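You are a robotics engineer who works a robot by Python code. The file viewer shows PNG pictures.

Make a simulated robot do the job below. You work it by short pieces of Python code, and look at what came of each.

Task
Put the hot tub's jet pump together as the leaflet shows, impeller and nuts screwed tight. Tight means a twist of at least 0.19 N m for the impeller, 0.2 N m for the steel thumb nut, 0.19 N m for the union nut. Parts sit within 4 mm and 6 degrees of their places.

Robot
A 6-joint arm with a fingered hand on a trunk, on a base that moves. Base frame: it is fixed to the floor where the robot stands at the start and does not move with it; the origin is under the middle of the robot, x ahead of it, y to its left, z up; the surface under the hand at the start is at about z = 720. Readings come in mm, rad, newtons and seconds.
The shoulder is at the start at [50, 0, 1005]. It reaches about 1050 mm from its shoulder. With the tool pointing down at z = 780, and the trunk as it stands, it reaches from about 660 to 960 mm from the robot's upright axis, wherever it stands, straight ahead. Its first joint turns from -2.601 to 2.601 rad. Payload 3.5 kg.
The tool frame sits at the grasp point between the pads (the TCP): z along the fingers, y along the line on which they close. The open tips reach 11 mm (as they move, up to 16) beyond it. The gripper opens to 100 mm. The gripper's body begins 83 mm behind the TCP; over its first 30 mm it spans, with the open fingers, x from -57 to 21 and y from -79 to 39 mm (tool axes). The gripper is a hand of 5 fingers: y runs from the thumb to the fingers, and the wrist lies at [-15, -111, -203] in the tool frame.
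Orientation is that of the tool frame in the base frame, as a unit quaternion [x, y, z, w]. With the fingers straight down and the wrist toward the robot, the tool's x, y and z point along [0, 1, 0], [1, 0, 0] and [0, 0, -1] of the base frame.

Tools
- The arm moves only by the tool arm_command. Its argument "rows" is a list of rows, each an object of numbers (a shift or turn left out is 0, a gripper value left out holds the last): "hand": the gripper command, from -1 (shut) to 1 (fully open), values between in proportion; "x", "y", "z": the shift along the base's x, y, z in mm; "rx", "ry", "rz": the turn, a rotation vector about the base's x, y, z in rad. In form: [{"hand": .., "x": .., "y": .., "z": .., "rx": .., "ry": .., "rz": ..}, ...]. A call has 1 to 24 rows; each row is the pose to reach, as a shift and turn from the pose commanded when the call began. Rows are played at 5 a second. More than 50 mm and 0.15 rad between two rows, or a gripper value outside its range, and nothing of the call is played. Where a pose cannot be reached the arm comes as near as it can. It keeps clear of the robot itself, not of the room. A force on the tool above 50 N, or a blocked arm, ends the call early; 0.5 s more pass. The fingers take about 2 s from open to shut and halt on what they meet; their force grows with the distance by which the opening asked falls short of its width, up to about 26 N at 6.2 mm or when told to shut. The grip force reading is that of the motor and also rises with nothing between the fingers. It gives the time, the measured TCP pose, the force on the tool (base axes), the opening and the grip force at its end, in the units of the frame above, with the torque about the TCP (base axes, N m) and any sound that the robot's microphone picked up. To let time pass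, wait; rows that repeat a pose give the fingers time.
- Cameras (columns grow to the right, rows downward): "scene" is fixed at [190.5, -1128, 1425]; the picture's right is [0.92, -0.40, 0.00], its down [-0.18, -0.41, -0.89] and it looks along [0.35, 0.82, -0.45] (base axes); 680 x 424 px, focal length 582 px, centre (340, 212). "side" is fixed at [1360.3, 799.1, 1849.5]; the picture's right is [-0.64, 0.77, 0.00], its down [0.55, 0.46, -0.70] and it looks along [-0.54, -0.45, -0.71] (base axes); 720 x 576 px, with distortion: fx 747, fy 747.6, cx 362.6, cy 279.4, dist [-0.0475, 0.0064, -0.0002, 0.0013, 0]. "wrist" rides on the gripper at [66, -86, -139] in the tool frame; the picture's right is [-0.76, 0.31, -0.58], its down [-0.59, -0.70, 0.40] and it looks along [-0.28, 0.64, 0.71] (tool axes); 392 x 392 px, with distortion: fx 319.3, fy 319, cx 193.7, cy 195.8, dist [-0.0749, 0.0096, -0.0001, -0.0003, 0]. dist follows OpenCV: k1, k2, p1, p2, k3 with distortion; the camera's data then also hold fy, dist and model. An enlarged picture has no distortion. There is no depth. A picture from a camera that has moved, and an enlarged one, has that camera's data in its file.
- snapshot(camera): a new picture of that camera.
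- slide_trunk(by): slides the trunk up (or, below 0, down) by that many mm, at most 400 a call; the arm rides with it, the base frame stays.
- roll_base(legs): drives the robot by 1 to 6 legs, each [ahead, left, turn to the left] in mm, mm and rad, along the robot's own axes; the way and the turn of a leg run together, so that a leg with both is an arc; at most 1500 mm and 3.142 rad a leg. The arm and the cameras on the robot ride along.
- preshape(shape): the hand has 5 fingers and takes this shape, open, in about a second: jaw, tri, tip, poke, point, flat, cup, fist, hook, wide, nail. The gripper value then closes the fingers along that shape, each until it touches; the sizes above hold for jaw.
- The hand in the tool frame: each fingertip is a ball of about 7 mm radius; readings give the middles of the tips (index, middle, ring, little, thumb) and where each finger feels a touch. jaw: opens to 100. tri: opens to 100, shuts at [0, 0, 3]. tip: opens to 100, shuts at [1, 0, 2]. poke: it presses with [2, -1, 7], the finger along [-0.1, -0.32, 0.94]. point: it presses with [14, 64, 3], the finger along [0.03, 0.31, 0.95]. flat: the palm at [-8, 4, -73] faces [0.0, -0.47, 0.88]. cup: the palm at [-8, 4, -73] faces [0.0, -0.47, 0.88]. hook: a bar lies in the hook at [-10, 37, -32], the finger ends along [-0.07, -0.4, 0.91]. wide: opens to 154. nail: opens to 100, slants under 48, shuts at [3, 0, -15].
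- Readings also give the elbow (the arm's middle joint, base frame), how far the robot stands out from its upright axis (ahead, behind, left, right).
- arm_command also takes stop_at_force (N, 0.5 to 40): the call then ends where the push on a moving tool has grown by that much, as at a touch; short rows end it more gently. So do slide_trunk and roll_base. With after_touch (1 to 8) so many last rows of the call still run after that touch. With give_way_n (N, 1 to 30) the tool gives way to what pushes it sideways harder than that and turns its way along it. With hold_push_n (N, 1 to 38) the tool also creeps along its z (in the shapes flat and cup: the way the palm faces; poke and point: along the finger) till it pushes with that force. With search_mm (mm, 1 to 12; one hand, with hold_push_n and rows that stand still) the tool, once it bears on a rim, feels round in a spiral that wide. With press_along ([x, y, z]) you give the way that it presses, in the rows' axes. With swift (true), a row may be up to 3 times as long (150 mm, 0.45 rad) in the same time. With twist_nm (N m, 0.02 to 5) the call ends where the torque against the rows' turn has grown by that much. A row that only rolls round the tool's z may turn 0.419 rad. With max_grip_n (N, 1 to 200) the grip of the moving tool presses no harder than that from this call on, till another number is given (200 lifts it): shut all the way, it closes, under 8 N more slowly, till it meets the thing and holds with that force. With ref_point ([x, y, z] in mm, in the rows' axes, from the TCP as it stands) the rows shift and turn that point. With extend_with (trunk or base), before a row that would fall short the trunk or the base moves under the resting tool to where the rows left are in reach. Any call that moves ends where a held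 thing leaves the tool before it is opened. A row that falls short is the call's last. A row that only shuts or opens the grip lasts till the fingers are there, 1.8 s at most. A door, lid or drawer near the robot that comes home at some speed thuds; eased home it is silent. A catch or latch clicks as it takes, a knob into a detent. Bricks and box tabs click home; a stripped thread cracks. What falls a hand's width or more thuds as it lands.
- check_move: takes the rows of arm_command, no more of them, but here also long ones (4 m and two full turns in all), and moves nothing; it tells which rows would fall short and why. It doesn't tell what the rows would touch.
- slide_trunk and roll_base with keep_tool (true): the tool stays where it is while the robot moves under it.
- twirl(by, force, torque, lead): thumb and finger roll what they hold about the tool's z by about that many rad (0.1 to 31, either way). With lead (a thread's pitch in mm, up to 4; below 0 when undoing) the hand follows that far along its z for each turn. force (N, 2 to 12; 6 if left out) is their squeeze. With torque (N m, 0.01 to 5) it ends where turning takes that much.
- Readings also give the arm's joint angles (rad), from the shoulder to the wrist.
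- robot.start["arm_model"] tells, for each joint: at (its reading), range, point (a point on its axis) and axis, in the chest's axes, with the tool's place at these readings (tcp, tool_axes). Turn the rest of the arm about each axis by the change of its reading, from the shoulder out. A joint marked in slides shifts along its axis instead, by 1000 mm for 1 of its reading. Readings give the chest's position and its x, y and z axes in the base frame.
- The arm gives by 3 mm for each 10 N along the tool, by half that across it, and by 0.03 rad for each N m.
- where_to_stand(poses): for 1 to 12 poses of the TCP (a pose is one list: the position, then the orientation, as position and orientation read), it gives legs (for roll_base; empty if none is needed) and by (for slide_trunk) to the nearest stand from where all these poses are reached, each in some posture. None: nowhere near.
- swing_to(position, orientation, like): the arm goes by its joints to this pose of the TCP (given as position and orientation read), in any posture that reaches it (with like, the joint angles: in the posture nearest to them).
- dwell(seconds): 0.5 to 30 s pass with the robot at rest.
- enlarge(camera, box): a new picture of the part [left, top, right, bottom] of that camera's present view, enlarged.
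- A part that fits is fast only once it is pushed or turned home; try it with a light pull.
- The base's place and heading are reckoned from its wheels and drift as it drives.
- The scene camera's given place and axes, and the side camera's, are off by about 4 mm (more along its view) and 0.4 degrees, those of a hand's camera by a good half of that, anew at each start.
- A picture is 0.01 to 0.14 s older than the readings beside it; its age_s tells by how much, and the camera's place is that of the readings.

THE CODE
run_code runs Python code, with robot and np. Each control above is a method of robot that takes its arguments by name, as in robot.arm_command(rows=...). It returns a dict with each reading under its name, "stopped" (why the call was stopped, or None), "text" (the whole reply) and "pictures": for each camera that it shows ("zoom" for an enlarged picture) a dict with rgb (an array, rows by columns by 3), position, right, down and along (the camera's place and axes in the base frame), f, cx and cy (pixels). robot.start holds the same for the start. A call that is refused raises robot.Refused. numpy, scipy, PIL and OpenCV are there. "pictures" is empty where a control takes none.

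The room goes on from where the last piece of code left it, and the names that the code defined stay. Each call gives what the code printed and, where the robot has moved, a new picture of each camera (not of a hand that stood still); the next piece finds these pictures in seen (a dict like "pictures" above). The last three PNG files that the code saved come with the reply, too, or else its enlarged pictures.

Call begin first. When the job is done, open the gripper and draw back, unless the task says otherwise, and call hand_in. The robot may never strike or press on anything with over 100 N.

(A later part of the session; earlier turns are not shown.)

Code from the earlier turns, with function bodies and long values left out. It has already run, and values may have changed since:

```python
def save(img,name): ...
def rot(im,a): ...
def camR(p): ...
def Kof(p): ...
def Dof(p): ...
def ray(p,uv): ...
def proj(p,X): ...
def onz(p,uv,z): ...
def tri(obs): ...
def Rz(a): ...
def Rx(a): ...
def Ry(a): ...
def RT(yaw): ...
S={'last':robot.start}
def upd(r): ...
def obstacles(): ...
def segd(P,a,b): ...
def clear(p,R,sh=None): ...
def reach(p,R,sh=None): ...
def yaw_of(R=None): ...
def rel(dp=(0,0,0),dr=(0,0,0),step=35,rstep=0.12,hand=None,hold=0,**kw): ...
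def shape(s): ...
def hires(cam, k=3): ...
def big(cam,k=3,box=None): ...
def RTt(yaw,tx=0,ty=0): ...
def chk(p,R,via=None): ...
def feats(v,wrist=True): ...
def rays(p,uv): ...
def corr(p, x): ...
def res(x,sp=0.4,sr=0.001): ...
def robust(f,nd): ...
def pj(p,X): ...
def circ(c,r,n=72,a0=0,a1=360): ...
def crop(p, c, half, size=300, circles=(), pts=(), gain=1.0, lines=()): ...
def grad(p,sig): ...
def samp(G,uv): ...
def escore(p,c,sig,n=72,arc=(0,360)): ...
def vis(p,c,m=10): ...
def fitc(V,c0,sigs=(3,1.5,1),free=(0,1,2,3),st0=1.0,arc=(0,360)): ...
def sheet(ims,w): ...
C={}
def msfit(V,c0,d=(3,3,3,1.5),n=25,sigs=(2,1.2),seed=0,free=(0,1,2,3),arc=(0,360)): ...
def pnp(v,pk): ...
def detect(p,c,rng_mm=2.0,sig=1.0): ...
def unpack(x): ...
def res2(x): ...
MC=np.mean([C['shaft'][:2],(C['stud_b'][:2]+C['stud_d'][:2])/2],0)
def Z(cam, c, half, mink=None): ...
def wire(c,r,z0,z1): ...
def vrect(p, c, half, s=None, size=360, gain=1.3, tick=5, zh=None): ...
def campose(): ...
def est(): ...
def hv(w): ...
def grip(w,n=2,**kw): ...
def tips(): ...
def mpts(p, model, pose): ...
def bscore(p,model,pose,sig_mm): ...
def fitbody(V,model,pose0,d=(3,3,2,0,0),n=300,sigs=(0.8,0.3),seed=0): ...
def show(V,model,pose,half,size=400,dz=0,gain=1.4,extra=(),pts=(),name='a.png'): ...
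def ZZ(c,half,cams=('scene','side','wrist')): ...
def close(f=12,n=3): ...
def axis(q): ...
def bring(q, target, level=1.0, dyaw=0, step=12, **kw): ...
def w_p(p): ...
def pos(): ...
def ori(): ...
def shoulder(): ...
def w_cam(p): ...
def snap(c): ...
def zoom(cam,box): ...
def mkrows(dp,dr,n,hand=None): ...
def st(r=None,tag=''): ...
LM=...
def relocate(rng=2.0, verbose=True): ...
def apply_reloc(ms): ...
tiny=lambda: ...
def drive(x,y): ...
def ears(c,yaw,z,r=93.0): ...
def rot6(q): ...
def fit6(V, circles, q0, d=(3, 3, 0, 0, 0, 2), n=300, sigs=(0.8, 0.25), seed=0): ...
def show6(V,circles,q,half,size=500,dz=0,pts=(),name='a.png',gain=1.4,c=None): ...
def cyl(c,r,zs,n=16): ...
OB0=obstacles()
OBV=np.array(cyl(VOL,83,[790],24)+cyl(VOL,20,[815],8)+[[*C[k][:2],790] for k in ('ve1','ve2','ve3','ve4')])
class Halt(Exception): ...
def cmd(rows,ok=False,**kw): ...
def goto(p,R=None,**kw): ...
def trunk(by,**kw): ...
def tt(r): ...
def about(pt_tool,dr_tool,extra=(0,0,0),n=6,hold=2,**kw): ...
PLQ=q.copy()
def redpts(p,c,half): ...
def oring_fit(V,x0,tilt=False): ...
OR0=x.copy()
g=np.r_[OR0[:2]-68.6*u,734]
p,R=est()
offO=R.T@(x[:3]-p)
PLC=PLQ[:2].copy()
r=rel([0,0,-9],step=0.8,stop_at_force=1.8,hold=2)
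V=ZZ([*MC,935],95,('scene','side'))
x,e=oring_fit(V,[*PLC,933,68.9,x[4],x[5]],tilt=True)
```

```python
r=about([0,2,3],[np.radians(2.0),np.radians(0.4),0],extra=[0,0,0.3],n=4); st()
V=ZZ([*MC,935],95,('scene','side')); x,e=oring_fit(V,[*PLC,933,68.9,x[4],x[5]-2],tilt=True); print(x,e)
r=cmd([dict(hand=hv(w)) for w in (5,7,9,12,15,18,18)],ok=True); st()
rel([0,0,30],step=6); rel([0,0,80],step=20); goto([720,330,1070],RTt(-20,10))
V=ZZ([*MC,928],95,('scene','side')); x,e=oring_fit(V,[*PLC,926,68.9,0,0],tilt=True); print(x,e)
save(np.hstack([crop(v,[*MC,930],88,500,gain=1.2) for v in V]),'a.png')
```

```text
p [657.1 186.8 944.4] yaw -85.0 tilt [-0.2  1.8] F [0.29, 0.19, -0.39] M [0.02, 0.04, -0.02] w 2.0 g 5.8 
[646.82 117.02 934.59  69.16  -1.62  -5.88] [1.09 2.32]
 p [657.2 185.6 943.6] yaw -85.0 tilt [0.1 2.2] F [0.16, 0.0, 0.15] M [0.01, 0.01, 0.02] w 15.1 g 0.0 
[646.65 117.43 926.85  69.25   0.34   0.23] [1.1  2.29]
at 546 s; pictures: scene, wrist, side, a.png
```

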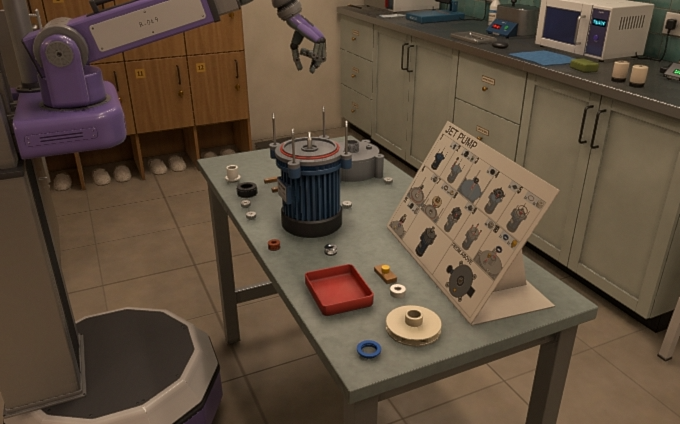

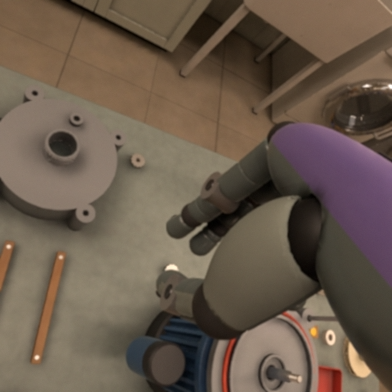

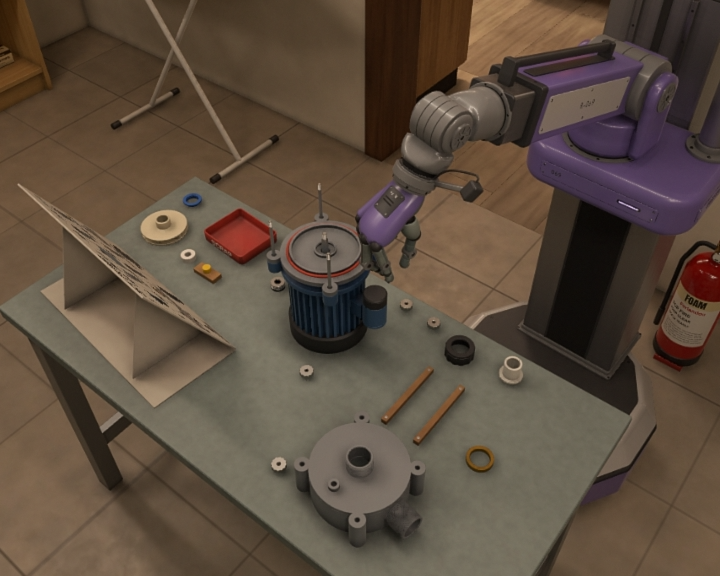

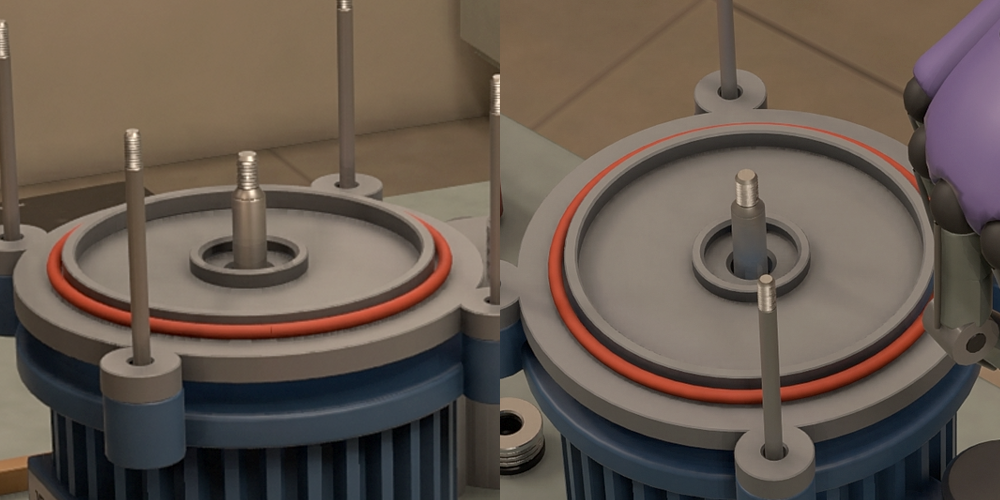

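```python
trunk(45); grip(56); drive(0,10)
goto([660,150,1090],RTt(0,10)); m1=relocate(12); apply_reloc([m1])
goto([660,-120,1040],RTt(15,10)); m2=relocate(); goto([660,220,1090],RTt(-10,12)); m3=relocate(); apply_reloc([m2,m3]); tiny()
```

```text
p [ 625.   -55.8 1114.9] yaw -19.5 tilt [-9.3  3.2] F [0.5, 0.3, -1.3] M [-0.01, -0.03, 0.01] w 54.5 g 0.1 
[4.2, 9.8, -0.008]
landmarks 8 res [0.  0.1 0.1 0.1 0.1 0.1 0.1 0.2] true-est [-0.16  0.92  0.61] dyaw 0.52
TW [3.88 0.92 0.  ] 0.7860849392007925
landmarks 3 res [0.  0.1 0.1] true-est [ 0.41 -0.01  0.55] dyaw 0.04
landmarks 9 res [0.1 0.1 0.1 0.1 0.1 0.1 0.2 0.2 0.2] true-est [ 0.18 -0.43  0.31] dyaw 0.03
TW [4.2  0.32 0.  ] 0.8191708357591707
at 560 s; pictures: scene, wrist, side, a.png
```

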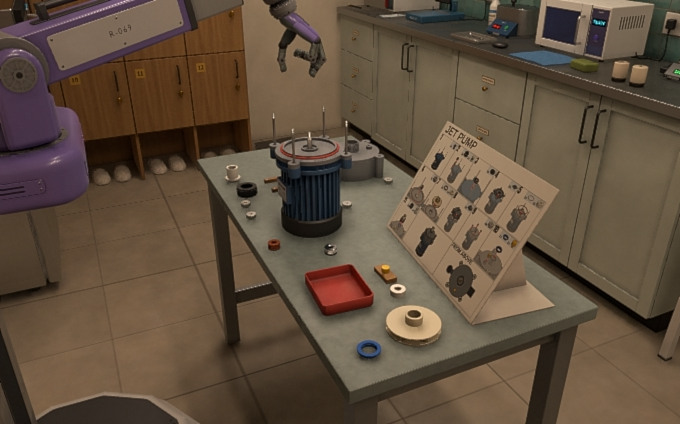

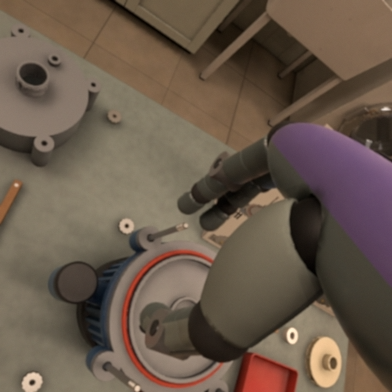

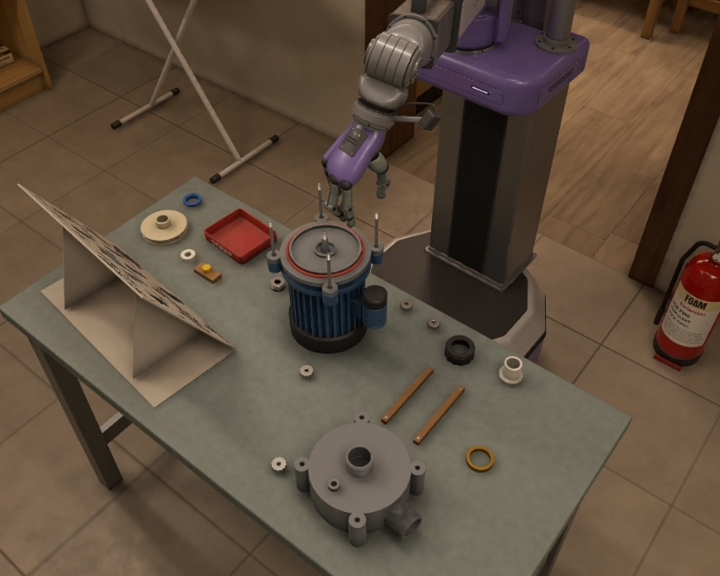

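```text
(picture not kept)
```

```python
OBS=np.vstack([OB0,OBV])
def pick(xy,ztip,psi,w,f=10,dy=-1.5,hover=45,Rt=None,touch=False,lift=22,tipz=3.5):
    grip(w,max_grip_n=200); R=RT(psi) if Rt is None else Rt; g=np.r_[xy,ztip]; o=np.array([0,dy,tipz])
    goto(g+[0,0,hover]-R@o,R); goto(g+[0,0,14]-R@o,R,step=10)
    p0,_=est(); r=rel(g-R@o-p0,step=2,stop_at_force=2.5,hold=2); st(); print('tips z',tips()[[0,1,4],2],r.get('touch'))
    close(f,5); r=rel([0,0,lift],step=5,hold=2); st(); print(r.get('touch'))
CE=C['cer_o'][:2].copy(); Mce=[('c',15.9,13.7),('c',7.1,13.4),('f',16,0.3),('s',16,1,12)]
goto([670,-60,1080],0); goto([690,-246,900],0)
pick(CE,730.3,0,46,f=9)
p,R=est(); q0=p+R@[0,-3,14]; V=ZZ(q0+[0,0,7],35)
q,s=fitbody(V,Mce,q0,(3,3,2,2,2)); off=R.T@(q[:3]-p); print(q,s,off); show(V,Mce,q,35,dz=7);
```

```text
p [ 700.7 -246.7  733.6] yaw 0.0 tilt [0.1 0.1] F [-0.1, 0.23, 0.05] M [-0.01, -0.01, -0.03] w 44.9 g 0.0 
tips z [728.91 729.61 730.15] None
closed: w 21.6 g 7.2 tips [[8.7, 17.3, 4.4], [-9.6, 16.3, 5.4], [0.7, -22.8, 2.8]] touch [[6.1, 10.9, 4.0], [-6.6, 11.9, 3.4], None, None, [-0.1, -17.6, 2.5]] 
 p [ 702.6 -246.3  756.2] yaw 0.0 tilt [0.1 0.1] F [-0.47, 0.03, -0.28] M [-0.01, 0.02, -0.01] w 21.3 g 8.7 
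[[7.3, 12.0, 3.6], [-5.7, 12.0, 3.6], None, None, [0.0, -17.4, 3.1]]
[ 701.15 -245.4   742.14    2.22    0.12] 0.8090675501329931 [ 1.09 -2.28 13.88]
at 576 s; pictures: scene, wrist, side, a.png
```

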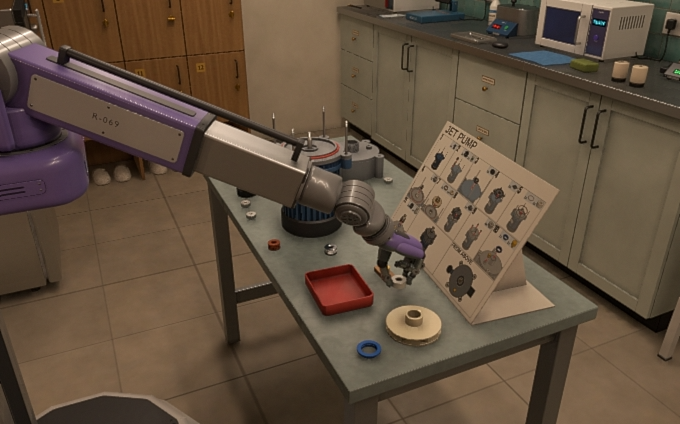

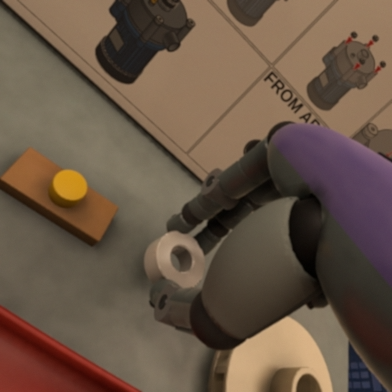

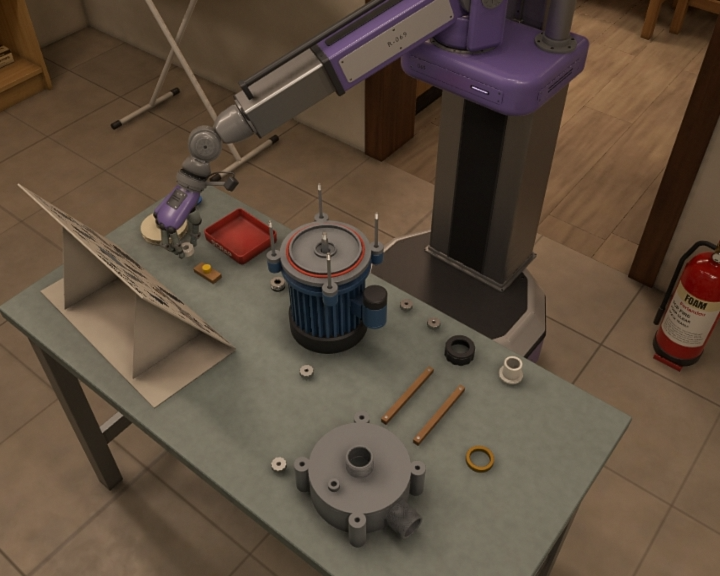

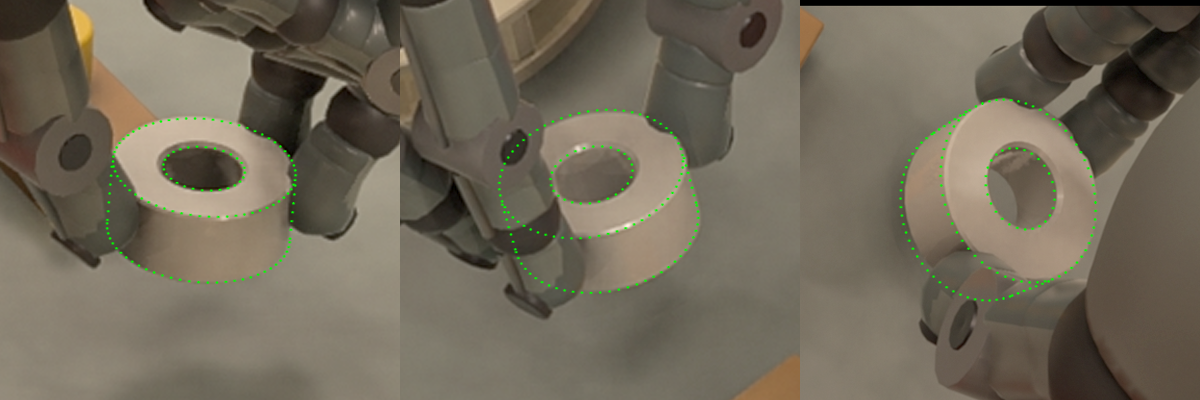

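```python
def over_shaft(M,off,zhover,psi=1.5,tgt=None,half=35,dz=5,level=0.8,cams=('scene','side','wrist'),dd=(2,2,2,2,2)):
    tgt=MC if tgt is None else tgt; R=RT(psi)
    goto(np.r_[tgt,max(1035,zhover+25)]-R@off,R,step=30,fix=0); goto(np.r_[tgt,zhover]-R@off,R,step=12,fix=0)
    p,R=est(); q0=p+R@off; V=ZZ(q0+[0,0,dz],half,cams); q,s=fitbody(V,M,q0,dd); print('hover',q,round(s,2))
    bring(q,[*tgt,zhover-2],level=level,hold=1)
    V=ZZ([*tgt,zhover+dz],half,cams); q,s=fitbody(V,M,[*tgt,zhover-2],(1.5,1.5,1.5,1.5,1.5)); print('aligned',q,round(s,2)); return q,V
goto([680,-240,900],0); goto([665,-100,1060],0)
q,V=over_shaft(Mce,off,974); im1=show(V,Mce,q,35,350,dz=3,name=None)
assert np.linalg.norm(q[:2]-MC)<1.5
rel(np.r_[MC-q[:2],-2],hold=0)
r=rel([0,0,-34],step=1.6,stop_at_force=3,hold=2); st()
if not r['stopped']: r=rel([0,0,-16],step=0.8,stop_at_force=3,hold=2); st()
print(r.get('touch'))
p,R=est(); q0=p+R@off; V=ZZ(q0+[0,0,7],35); q,s=fitbody(V,Mce,q0,(2,2,2,2,2)); print(q,s); save(np.vstack([im1,show(V,Mce,q,35,350,dz=7,name=None)]),'a.png')
```

```text
hover [645.35 117.   973.33   0.03  -0.53] 0.96
aligned [646.78 117.51 972.23  -0.53  -0.25] 0.95
 p [649.8 118.  951.5] yaw 1.2 tilt [-0.1 -0.4] F [-0.08, -0.22, 0.09] M [0.02, -0.01, 0.01] w 22.4 g 8.6 
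 p [649.9 116.1 940.9] yaw 1.2 tilt [-0.1 -0.4] F [-0.5, 0.8, -0.3] M [0.02, 0.03, 0.02] w 22.2 g 8.7 stopped in row 15: the force on the tool changed by as much as was asked; the commanded pose now lies on the row's line, as far along as the tool got
[[6.9, 11.8, 4.1], [-6.2, 11.5, 3.7], None, None, [0.2, -18.1, 3.1]]
[647.2  117.39 927.64  -1.52   0.16] 0.8576378176458822
at 594 s; pictures: scene, wrist, side, a.png
```

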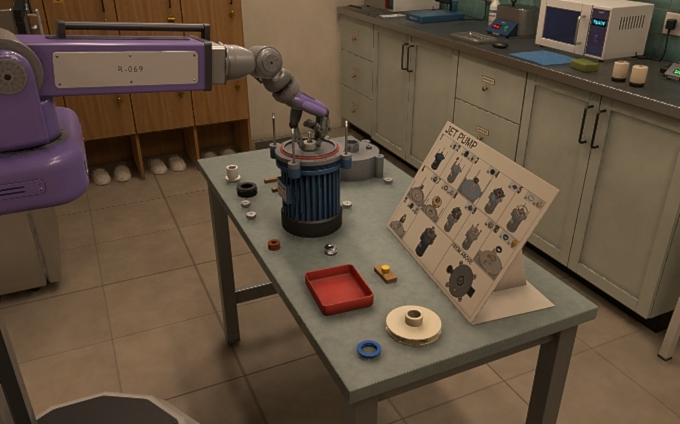

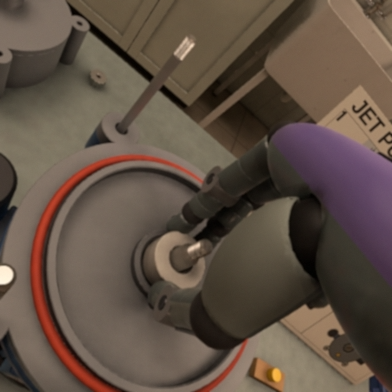

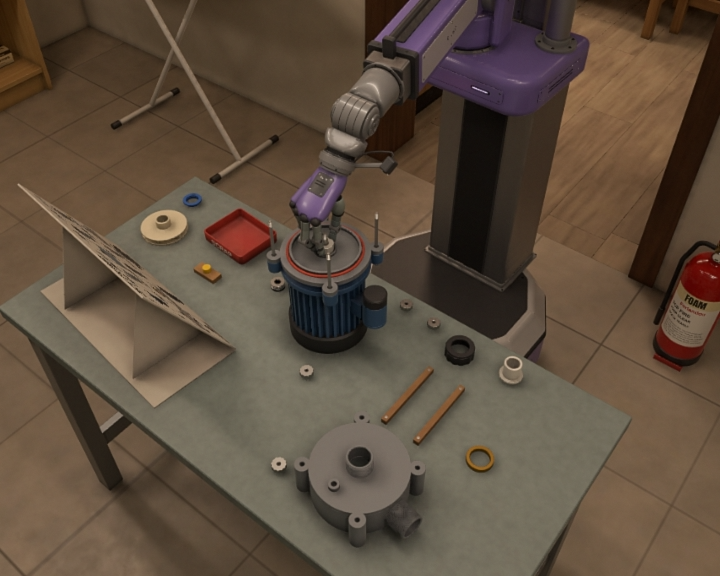

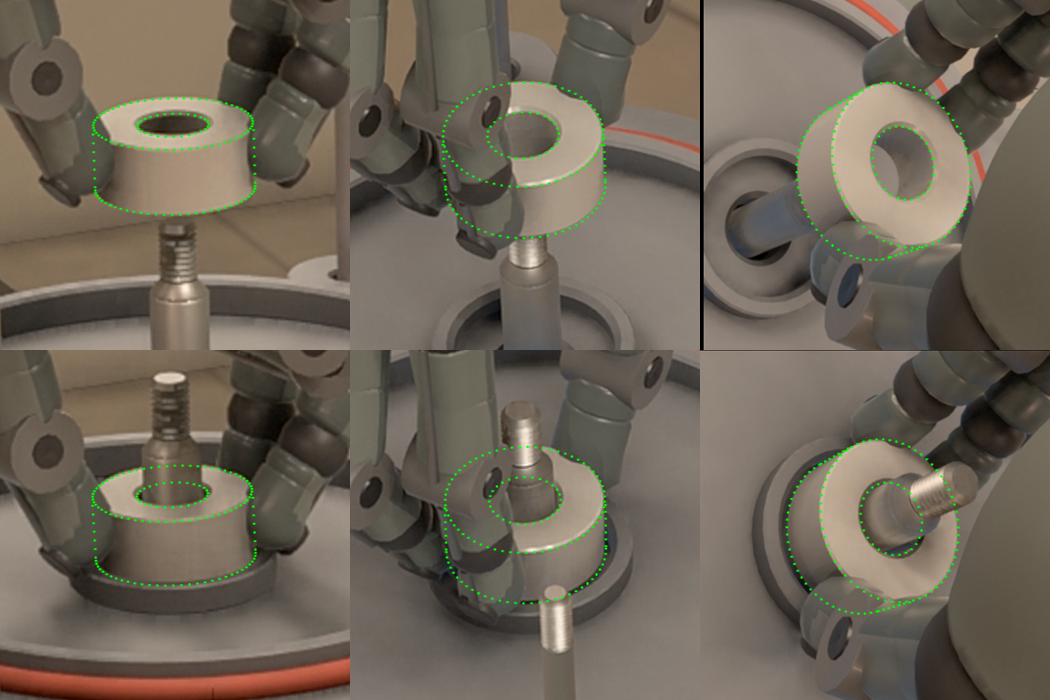

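```python
rel([0,0,0.5]); r=cmd([dict(hand=hv(w)) for w in (28,32,36,44,44)],ok=True); st(); rel([0,0,50],step=8,stop_at_force=4); st()
V=ZZ([*MC,932],35); q,s=fitbody(V,[('c',15.9,13.7),('c',7.1,13.4),('s',16,6,12)],[*MC,924.5],(1,1,3,1,1)); print(q,s); show(V,Mce,q,35,350,dz=7);
```

```text
p [649.9 116.  940.9] yaw 1.2 tilt [-0.1 -0.4] F [-0.15, -0.09, -0.12] M [0.03, 0.02, 0.01] w 43.6 g 0.1 
 p [649.  116.1 991.9] yaw 1.2 tilt [-0.1 -0.4] F [-0.1, 0.4, 0.3] M [0.01, 0.04, 0.01] w 44.0 g 0.2 
[647.42 117.54 923.47   0.01  -0.4 ] 1.1712761541452563
at 599 s; pictures: scene, wrist, side, a.png
```

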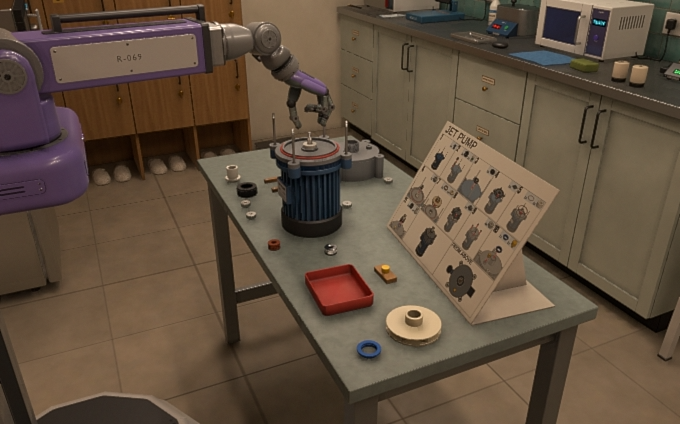

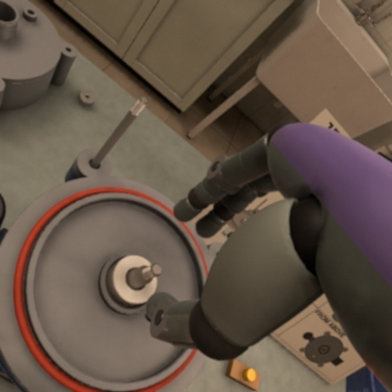

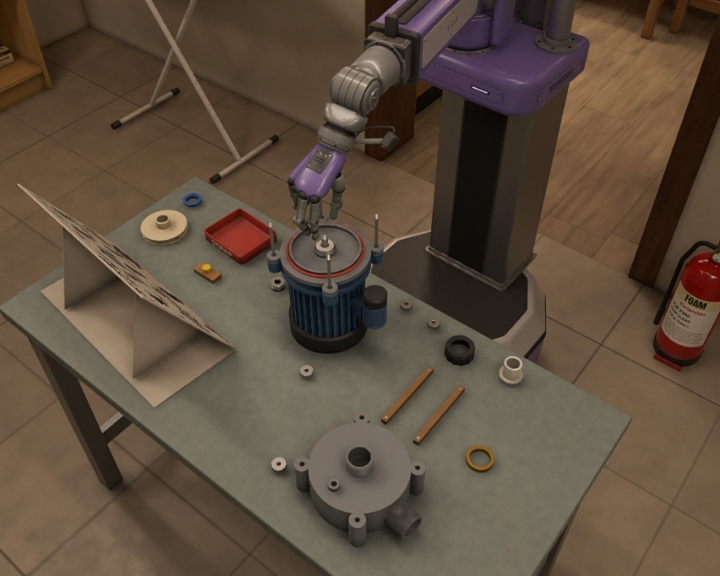

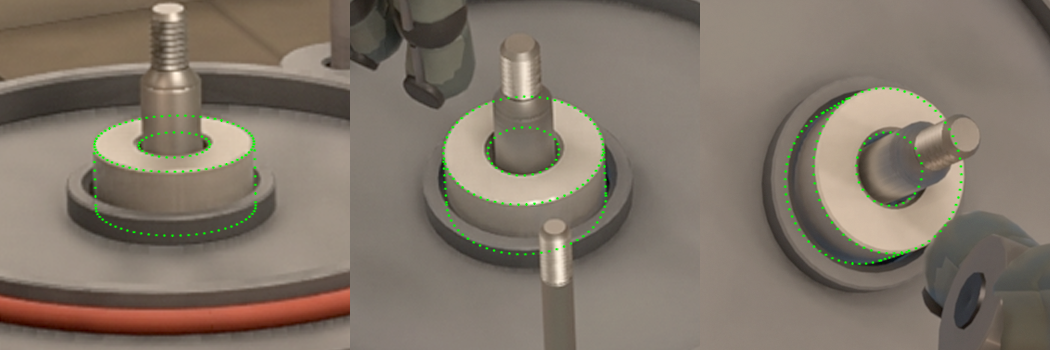

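```python
LM.pop('cer_i',None); LM.pop('seal_i',None)
SE=C['seal_o'][:2].copy(); Mse=[('c',14.7,15.2),('c',6.8,15.0),('f',15,0.3),('s',15,1,13)]
goto([655,110,1065],0); goto([660,-60,1065],15); goto([650,-55,850],20)
pick(SE,729.8,20,44,f=9)
p,R=est(); q0=p+R@[0,-3,13.5]; V=ZZ(q0+[0,0,7],35,('scene','wrist'))
q,s=fitbody(V,Mse,q0,(3,3,2,2,2)); off=R.T@(q[:3]-p); print(q,s,off); im0=show(V,Mse,q,35,350,dz=7,name=None)
assert S['last']['gripper_width']>15
goto([660,-60,880],15); goto([665,-70,1060],5)
q,V=over_shaft(Mse,off,974); im1=show(V,Mse,q,35,350,dz=3,name=None); save(np.hstack([im0,im1]),'a.png')
```

```text
p [637.3 -33.4 734.9] yaw 20.5 tilt [ 0.1 -0.2] F [0.52, -0.24, -0.01] M [0.0, -0.01, -0.01] w 44.0 g 0.1 
tips z [730.91 731.   731.78] None
closed: w 22.2 g 8.6 tips [[9.2, 17.3, 3.8], [-8.8, 15.6, 4.2], [0.0, -21.1, 3.3]] touch [[6.8, 12.5, 4.5], [-6.3, 11.7, 4.4], None, None, [0.8, -15.7, 2.8]] 
 p [638.3 -34.1 755.2] yaw 20.5 tilt [ 0.1 -0.2] F [-0.33, 0.2, 0.23] M [0.0, -0.01, 0.05] w 22.2 g 9.1 
[[7.2, 12.5, 4.0], [-7.4, 12.5, 4.0], None, None, [1.5, -14.4, 3.4]]
[637.6  -34.9  741.41   1.46   2.88] 0.9295752597609643 [-0.72 -1.36 14.05]
hover [647.85 118.1  973.67   0.92  -1.31] 1.04
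aligned [647.75 117.37 973.26   0.22   0.82] 1.06
at 623 s; pictures: scene, wrist, side, a.png
```

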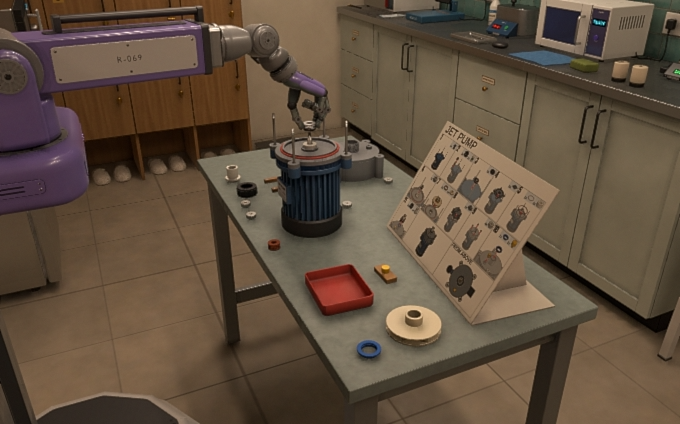

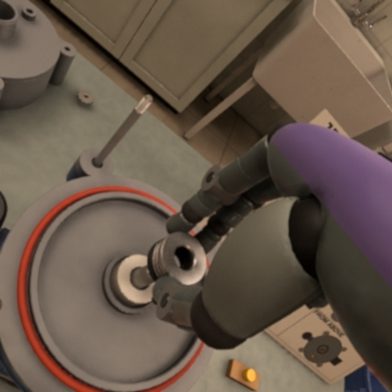

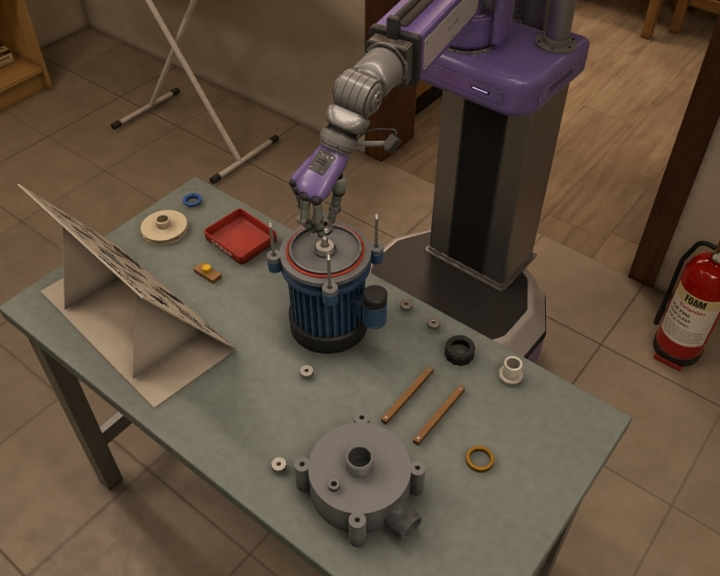

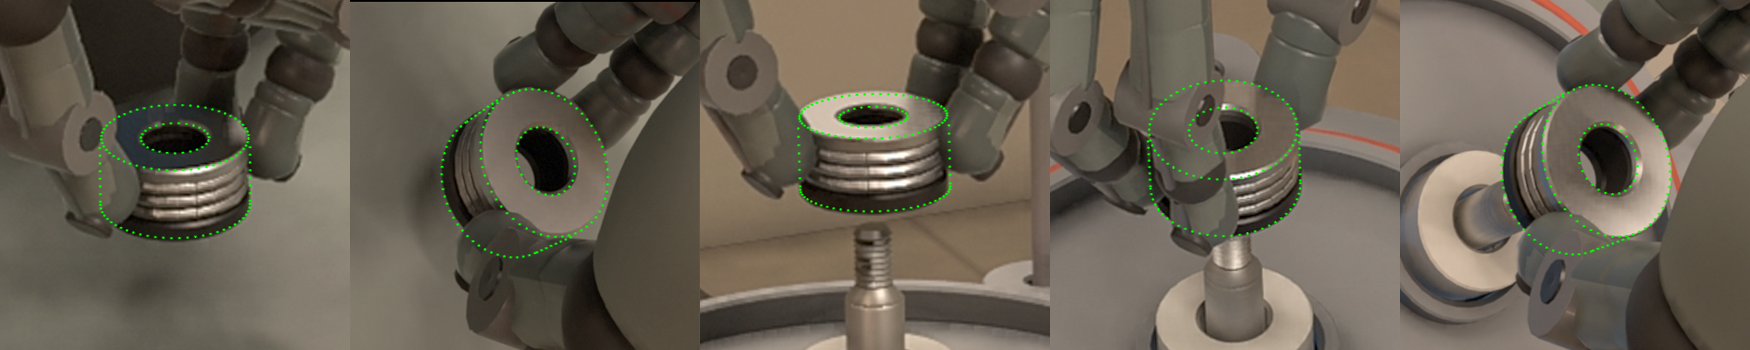

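```python
rel(np.r_[MC-q[:2],-3],hold=0)
r=rel([0,0,-24],step=1.2,stop_at_force=3,hold=2); st()
if not r['stopped']: r=rel([0,0,-13],step=0.8,stop_at_force=3,hold=2); st()
p,R=est(); q0=p+R@off; V=ZZ(q0+[0,0,7],35); q,s=fitbody(V,Mse,q0,(2,2,2,2,2)); print(q,s)
assert q[2]<939.5
r=cmd([dict(hand=hv(w)) for w in (26,30,34,42,42)],ok=True); rel([0,0,50],step=8,stop_at_force=4); st()
V=ZZ([*MC,944],35); q,s=fitbody(V,Mse,[*MC,937.2],(1,1,2,1,1)); print(q,s); show(V,Mse,q,35,350,dz=7);
```

```text
p [647.3 119.2 960.7] yaw 1.1 tilt [ 0.7 -0.8] F [1.44, -1.25, 0.37] M [-0.02, -0.01, -0.02] w 23.7 g 8.9 
 p [648.  120.1 951.6] yaw 1.1 tilt [ 0.7 -0.8] F [-1.0, 0.7, 0.7] M [0.04, -0.03, -0.01] w 23.0 g 7.6 stopped in row 13: the force on the tool changed by as much as was asked; the commanded pose now lies on the row's line, as far along as the tool got
[647.59 119.33 937.72   0.07  -1.83] 0.9328770783171197
 p [ 646.2  119.  1001.5] yaw 1.1 tilt [ 0.7 -0.8] F [-0.4, 0.6, -0.3] M [-0.01, 0.0, 0.04] w 41.0 g 0.1 
[646.78 118.5  937.65   0.87  -0.6 ] 1.1277168497529082
at 635 s; pictures: scene, wrist, side, a.png
```

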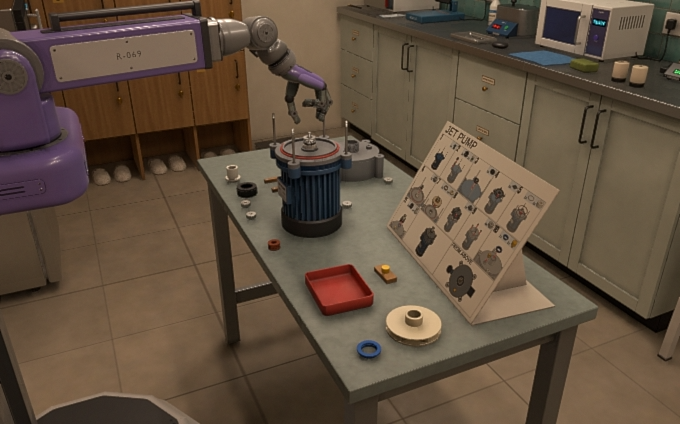

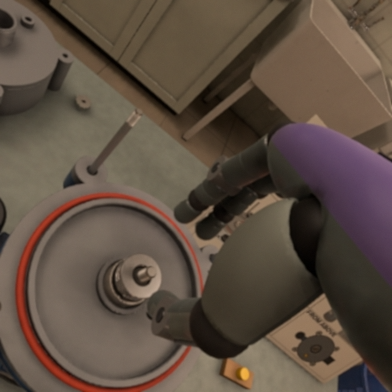

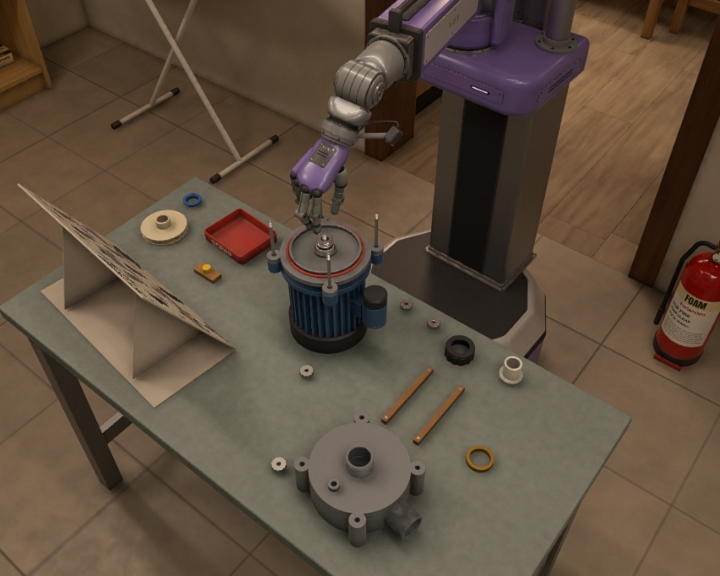

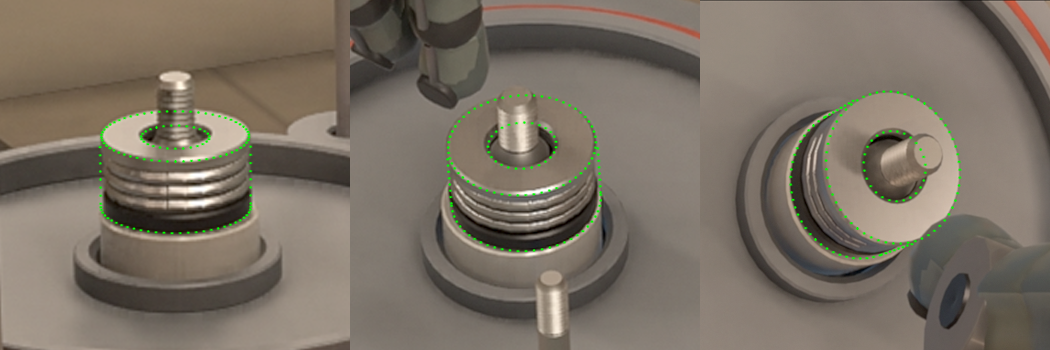

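```python
LM.pop('imp_i',None)
IM=C['imp_i'][:2].copy(); Mim=[('c',12.8,34.6),('c',16.5,34.6),('s',16.8,19,33),('c',51.8,16.7),('f',52,0.3)]
goto([655,110,1065],0); goto([665,-120,1065],0); goto([672,-350,900],-5)
V=ZZ([*IM,740],70,('scene','side')); q,s=fitbody(V,Mim,[*IM,719.8],(1.5,1.5,1,0,0)); print(q,s); IM=q[:2].copy()
pick(IM,747,-5,48,f=12)
p,R=est(); q0=p+R@[0,-2.5,30.5]; V=ZZ(q0+[0,0,17],70)
q,s=fitbody(V,Mim,q0,(3,3,2,2,2)); off=R.T@(q[:3]-p); print(q,s,off); im0=show(V,Mim,q,65,330,dz=17,name=None)
assert S['last']['gripper_width']>15
goto([672,-340,900],0); goto([665,-120,1075],0)
R=RT(60); goto(np.r_[MC+[0,-30],1040]-RT(30)@off,30,fix=0)
q,V=over_shaft(Mim,off,974,psi=60,half=70,dz=17,level=1.0); im1=show(V,Mim,q,65,330,dz=12,name=None); save(np.vstack([im0,im1]),'a.png')
```

```text
[ 672.09 -359.49  719.9     0.      0.  ] 1.0383249812230124
 p [ 674.  -359.3  750.8] yaw -4.9 tilt [-0.2  0.1] F [-0.45, 0.0, -0.33] M [0.0, -0.01, 0.03] w 46.1 g 0.1 
tips z [746.55 747.11 747.98] None
closed: w 24.7 g 8.4 tips [[7.8, 13.7, 4.6], [-9.5, 15.9, 4.2], [-0.2, -26.5, 3.7]] touch [[5.7, 10.3, 4.1], [-6.9, 10.1, 4.4], None, None, [-0.6, -21.2, 2.9]] 
 p [ 674.1 -360.1  770.9] yaw -4.9 tilt [-0.2  0.1] F [-0.21, 0.14, -0.74] M [-0.02, -0.01, -0.02] w 23.8 g 12.3 
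[[6.3, 10.0, 4.2], [-6.9, 10.7, 4.0], None, None, [-0.1, -21.5, 2.8]]
[ 670.48 -360.31  741.72    1.1    -0.03] 0.7862141850604716 [-0.9  -3.3  29.82]
hover [648.56 115.57 971.43  -0.33   0.08] 0.88
aligned [647.9  117.36 972.52  -0.13   0.  ] 0.86
at 662 s; pictures: scene, wrist, side, a.png
```

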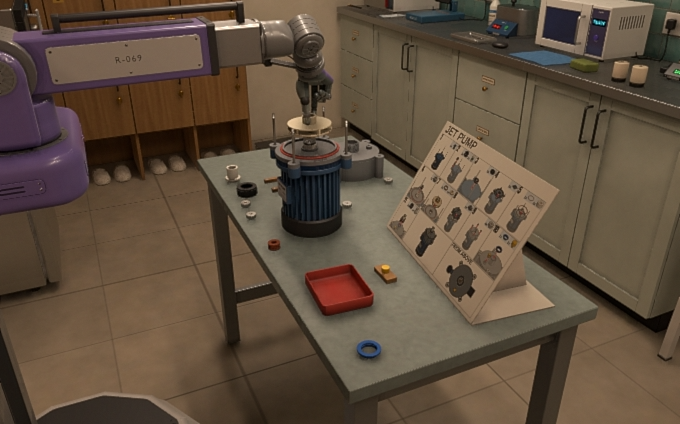

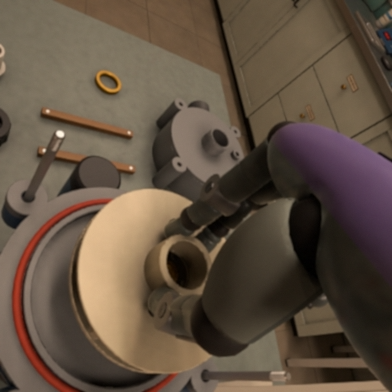

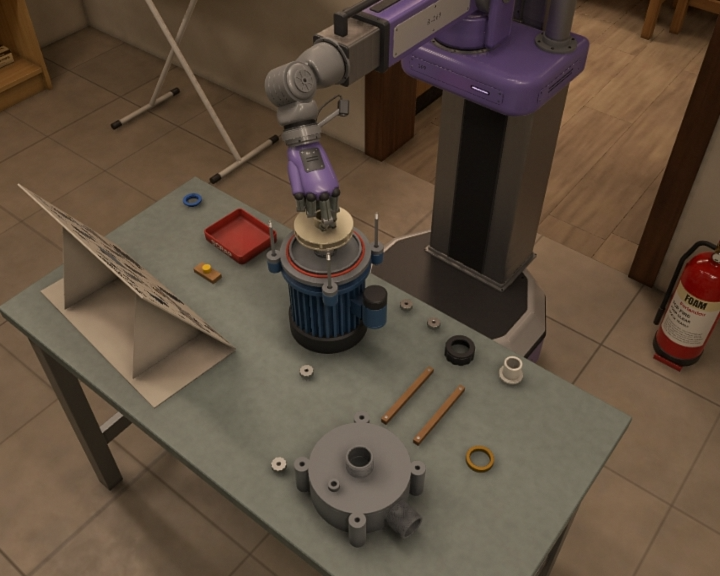

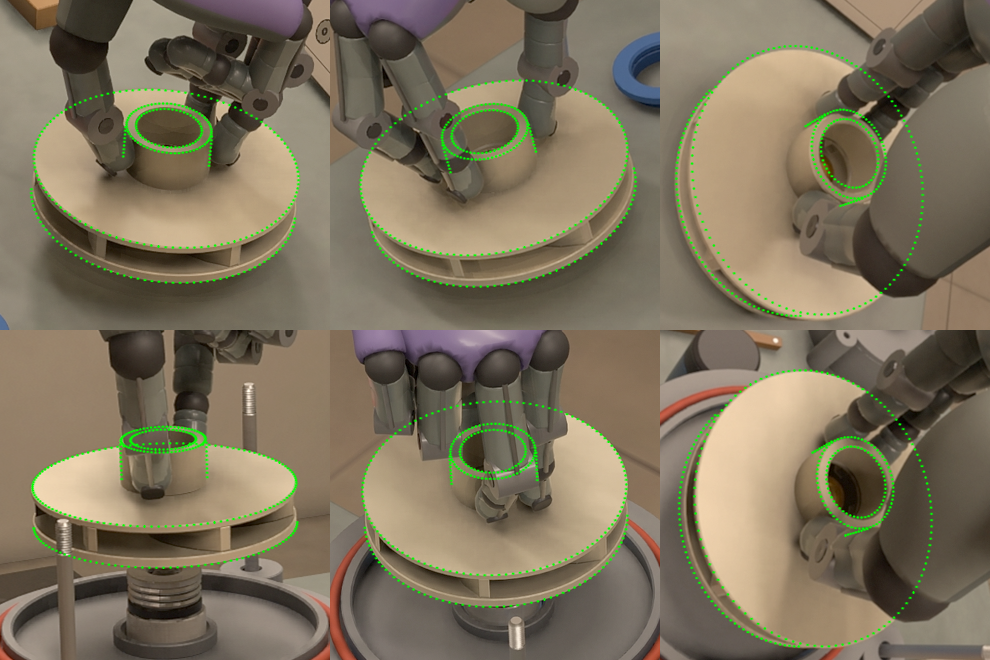

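```python
Mim=[('c',12.8,34.6),('c',16.5,34.6),('s',16.8,19,33),('c',51.8,16.7)]
def meas_imp(z0,dz=2,cams=('scene','side')):
    V=ZZ([*MC,z0+17],65,cams); q,s=fitbody(V,Mim,[*MC,z0],(1.5,1.5,dz,1.5,1.5)); print('impeller',q,round(s,2)); return q,V
q,V=meas_imp(972.5); bring(q,[*MC,969],level=1,hold=1); q,V=meas_imp(969)
if np.linalg.norm(q[:2]-MC)>0.4: rel(np.r_[MC-q[:2],0],hold=1)
r=rel([0,0,-14],step=0.7,stop_at_force=2.5,hold=2); st()
r=cmd([dict()]*5,hold_push_n=3); st()
p,R=est(); q,V=meas_imp((p+R@off)[2],3); show(V,Mim,q,60,450,dz=10);
```

```text
impeller [647.81 117.78 972.33  -0.25  -0.11] 0.86
impeller [647.02 118.28 969.19   0.3   -0.27] 0.87
 p [648.1 122.5 989.5] yaw 59.6 tilt [-0.6  0.1] F [2.4, 1.5, 0.0] M [0.01, 0.01, -0.01] w 23.2 g 12.6 stopped in row 15: the force on the tool changed by as much as was asked; the commanded pose now lies on the row's line, as far along as the tool got
 p [647.8 122.3 989.2] yaw 59.6 tilt [-0.4  0.2] F [2.79, 1.19, 1.03] M [0.02, 0.02, -0.05] w 23.4 g 12.0 
impeller [647.23 117.81 958.85   0.06  -0.18] 0.86
at 668 s; pictures: scene, wrist, side, a.png
```

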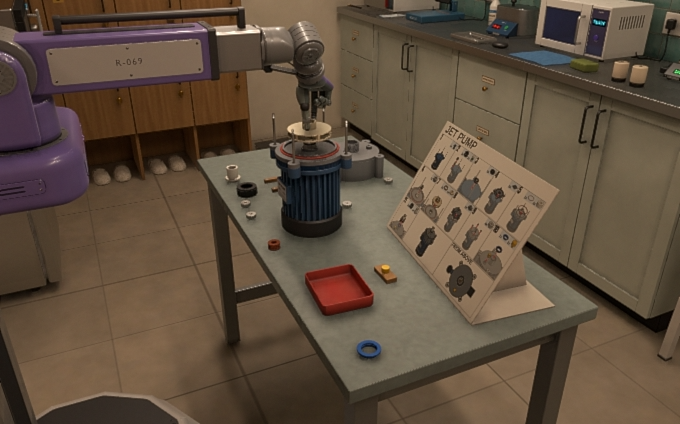

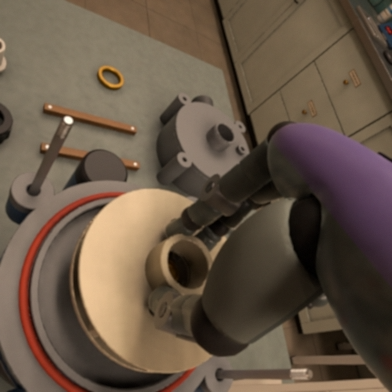

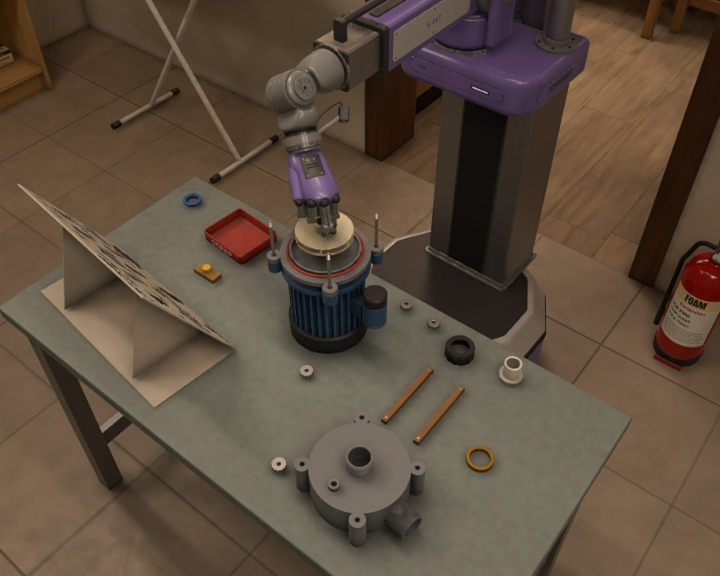

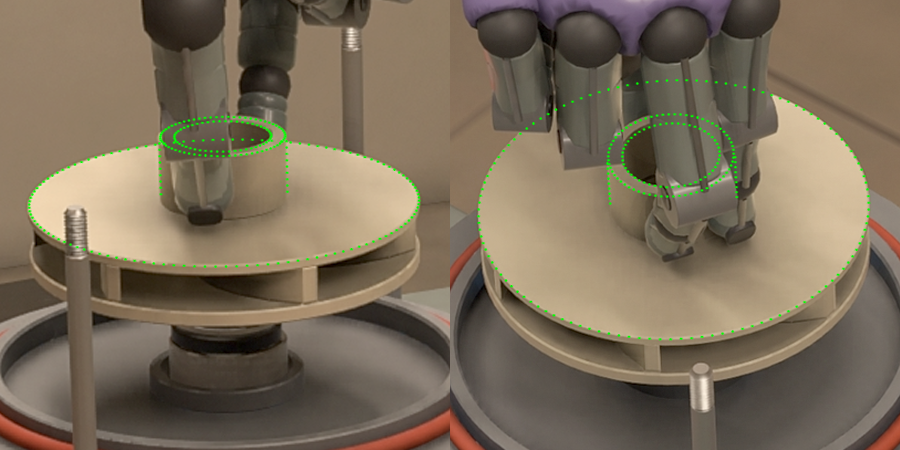

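```python
def turn(deg,ctr,dz=0,rstep=0.12,hold=1,**kw):
    p,R=est(); a=np.r_[ctr[:2]-p[:2],0]; n=int(np.ceil(abs(np.radians(deg))/rstep)); assert n+hold<=24; rows=[]
    for i in range(1,n+1):
        f=i/n; rows+=mkrows(a-Rz(deg*f)@a+[0,0,dz*f],[0,0,np.radians(deg*f)],1)
    return cmd(rows+[rows[-1]]*hold,**kw)
rel([0.7,0.3,0],hold=2); st()
for i in range(2):
    r=turn(-75,MC,hold=3,hold_push_n=3,twist_nm=0.15); st()
    if r['stopped']: break
p,R=est(); q,V=meas_imp((p+R@off)[2],2); show(V,Mim,q,60,450,dz=10);
```

```text
p [648.  122.3 989.1] yaw 59.6 tilt [-0.4  0.2] F [0.84, 0.7, 2.11] M [0.04, 0.06, -0.03] w 23.6 g 12.2 
 p [651.9 118.2 989.5] yaw -15.2 tilt [-0.1  0.1] F [0.14, 0.34, 2.16] M [-0.01, -0.02, 0.03] w 23.5 g 12.4 
 p [648.1 114.  988. ] yaw -90.1 tilt [ 0.2 -0.1] F [-0.03, -0.42, 1.99] M [0.0, -0.01, 0.0] w 23.5 g 11.6 
impeller [647.19 117.66 958.38   0.07  -0.04] 0.93
at 675 s; pictures: scene, wrist, side, a.png
```

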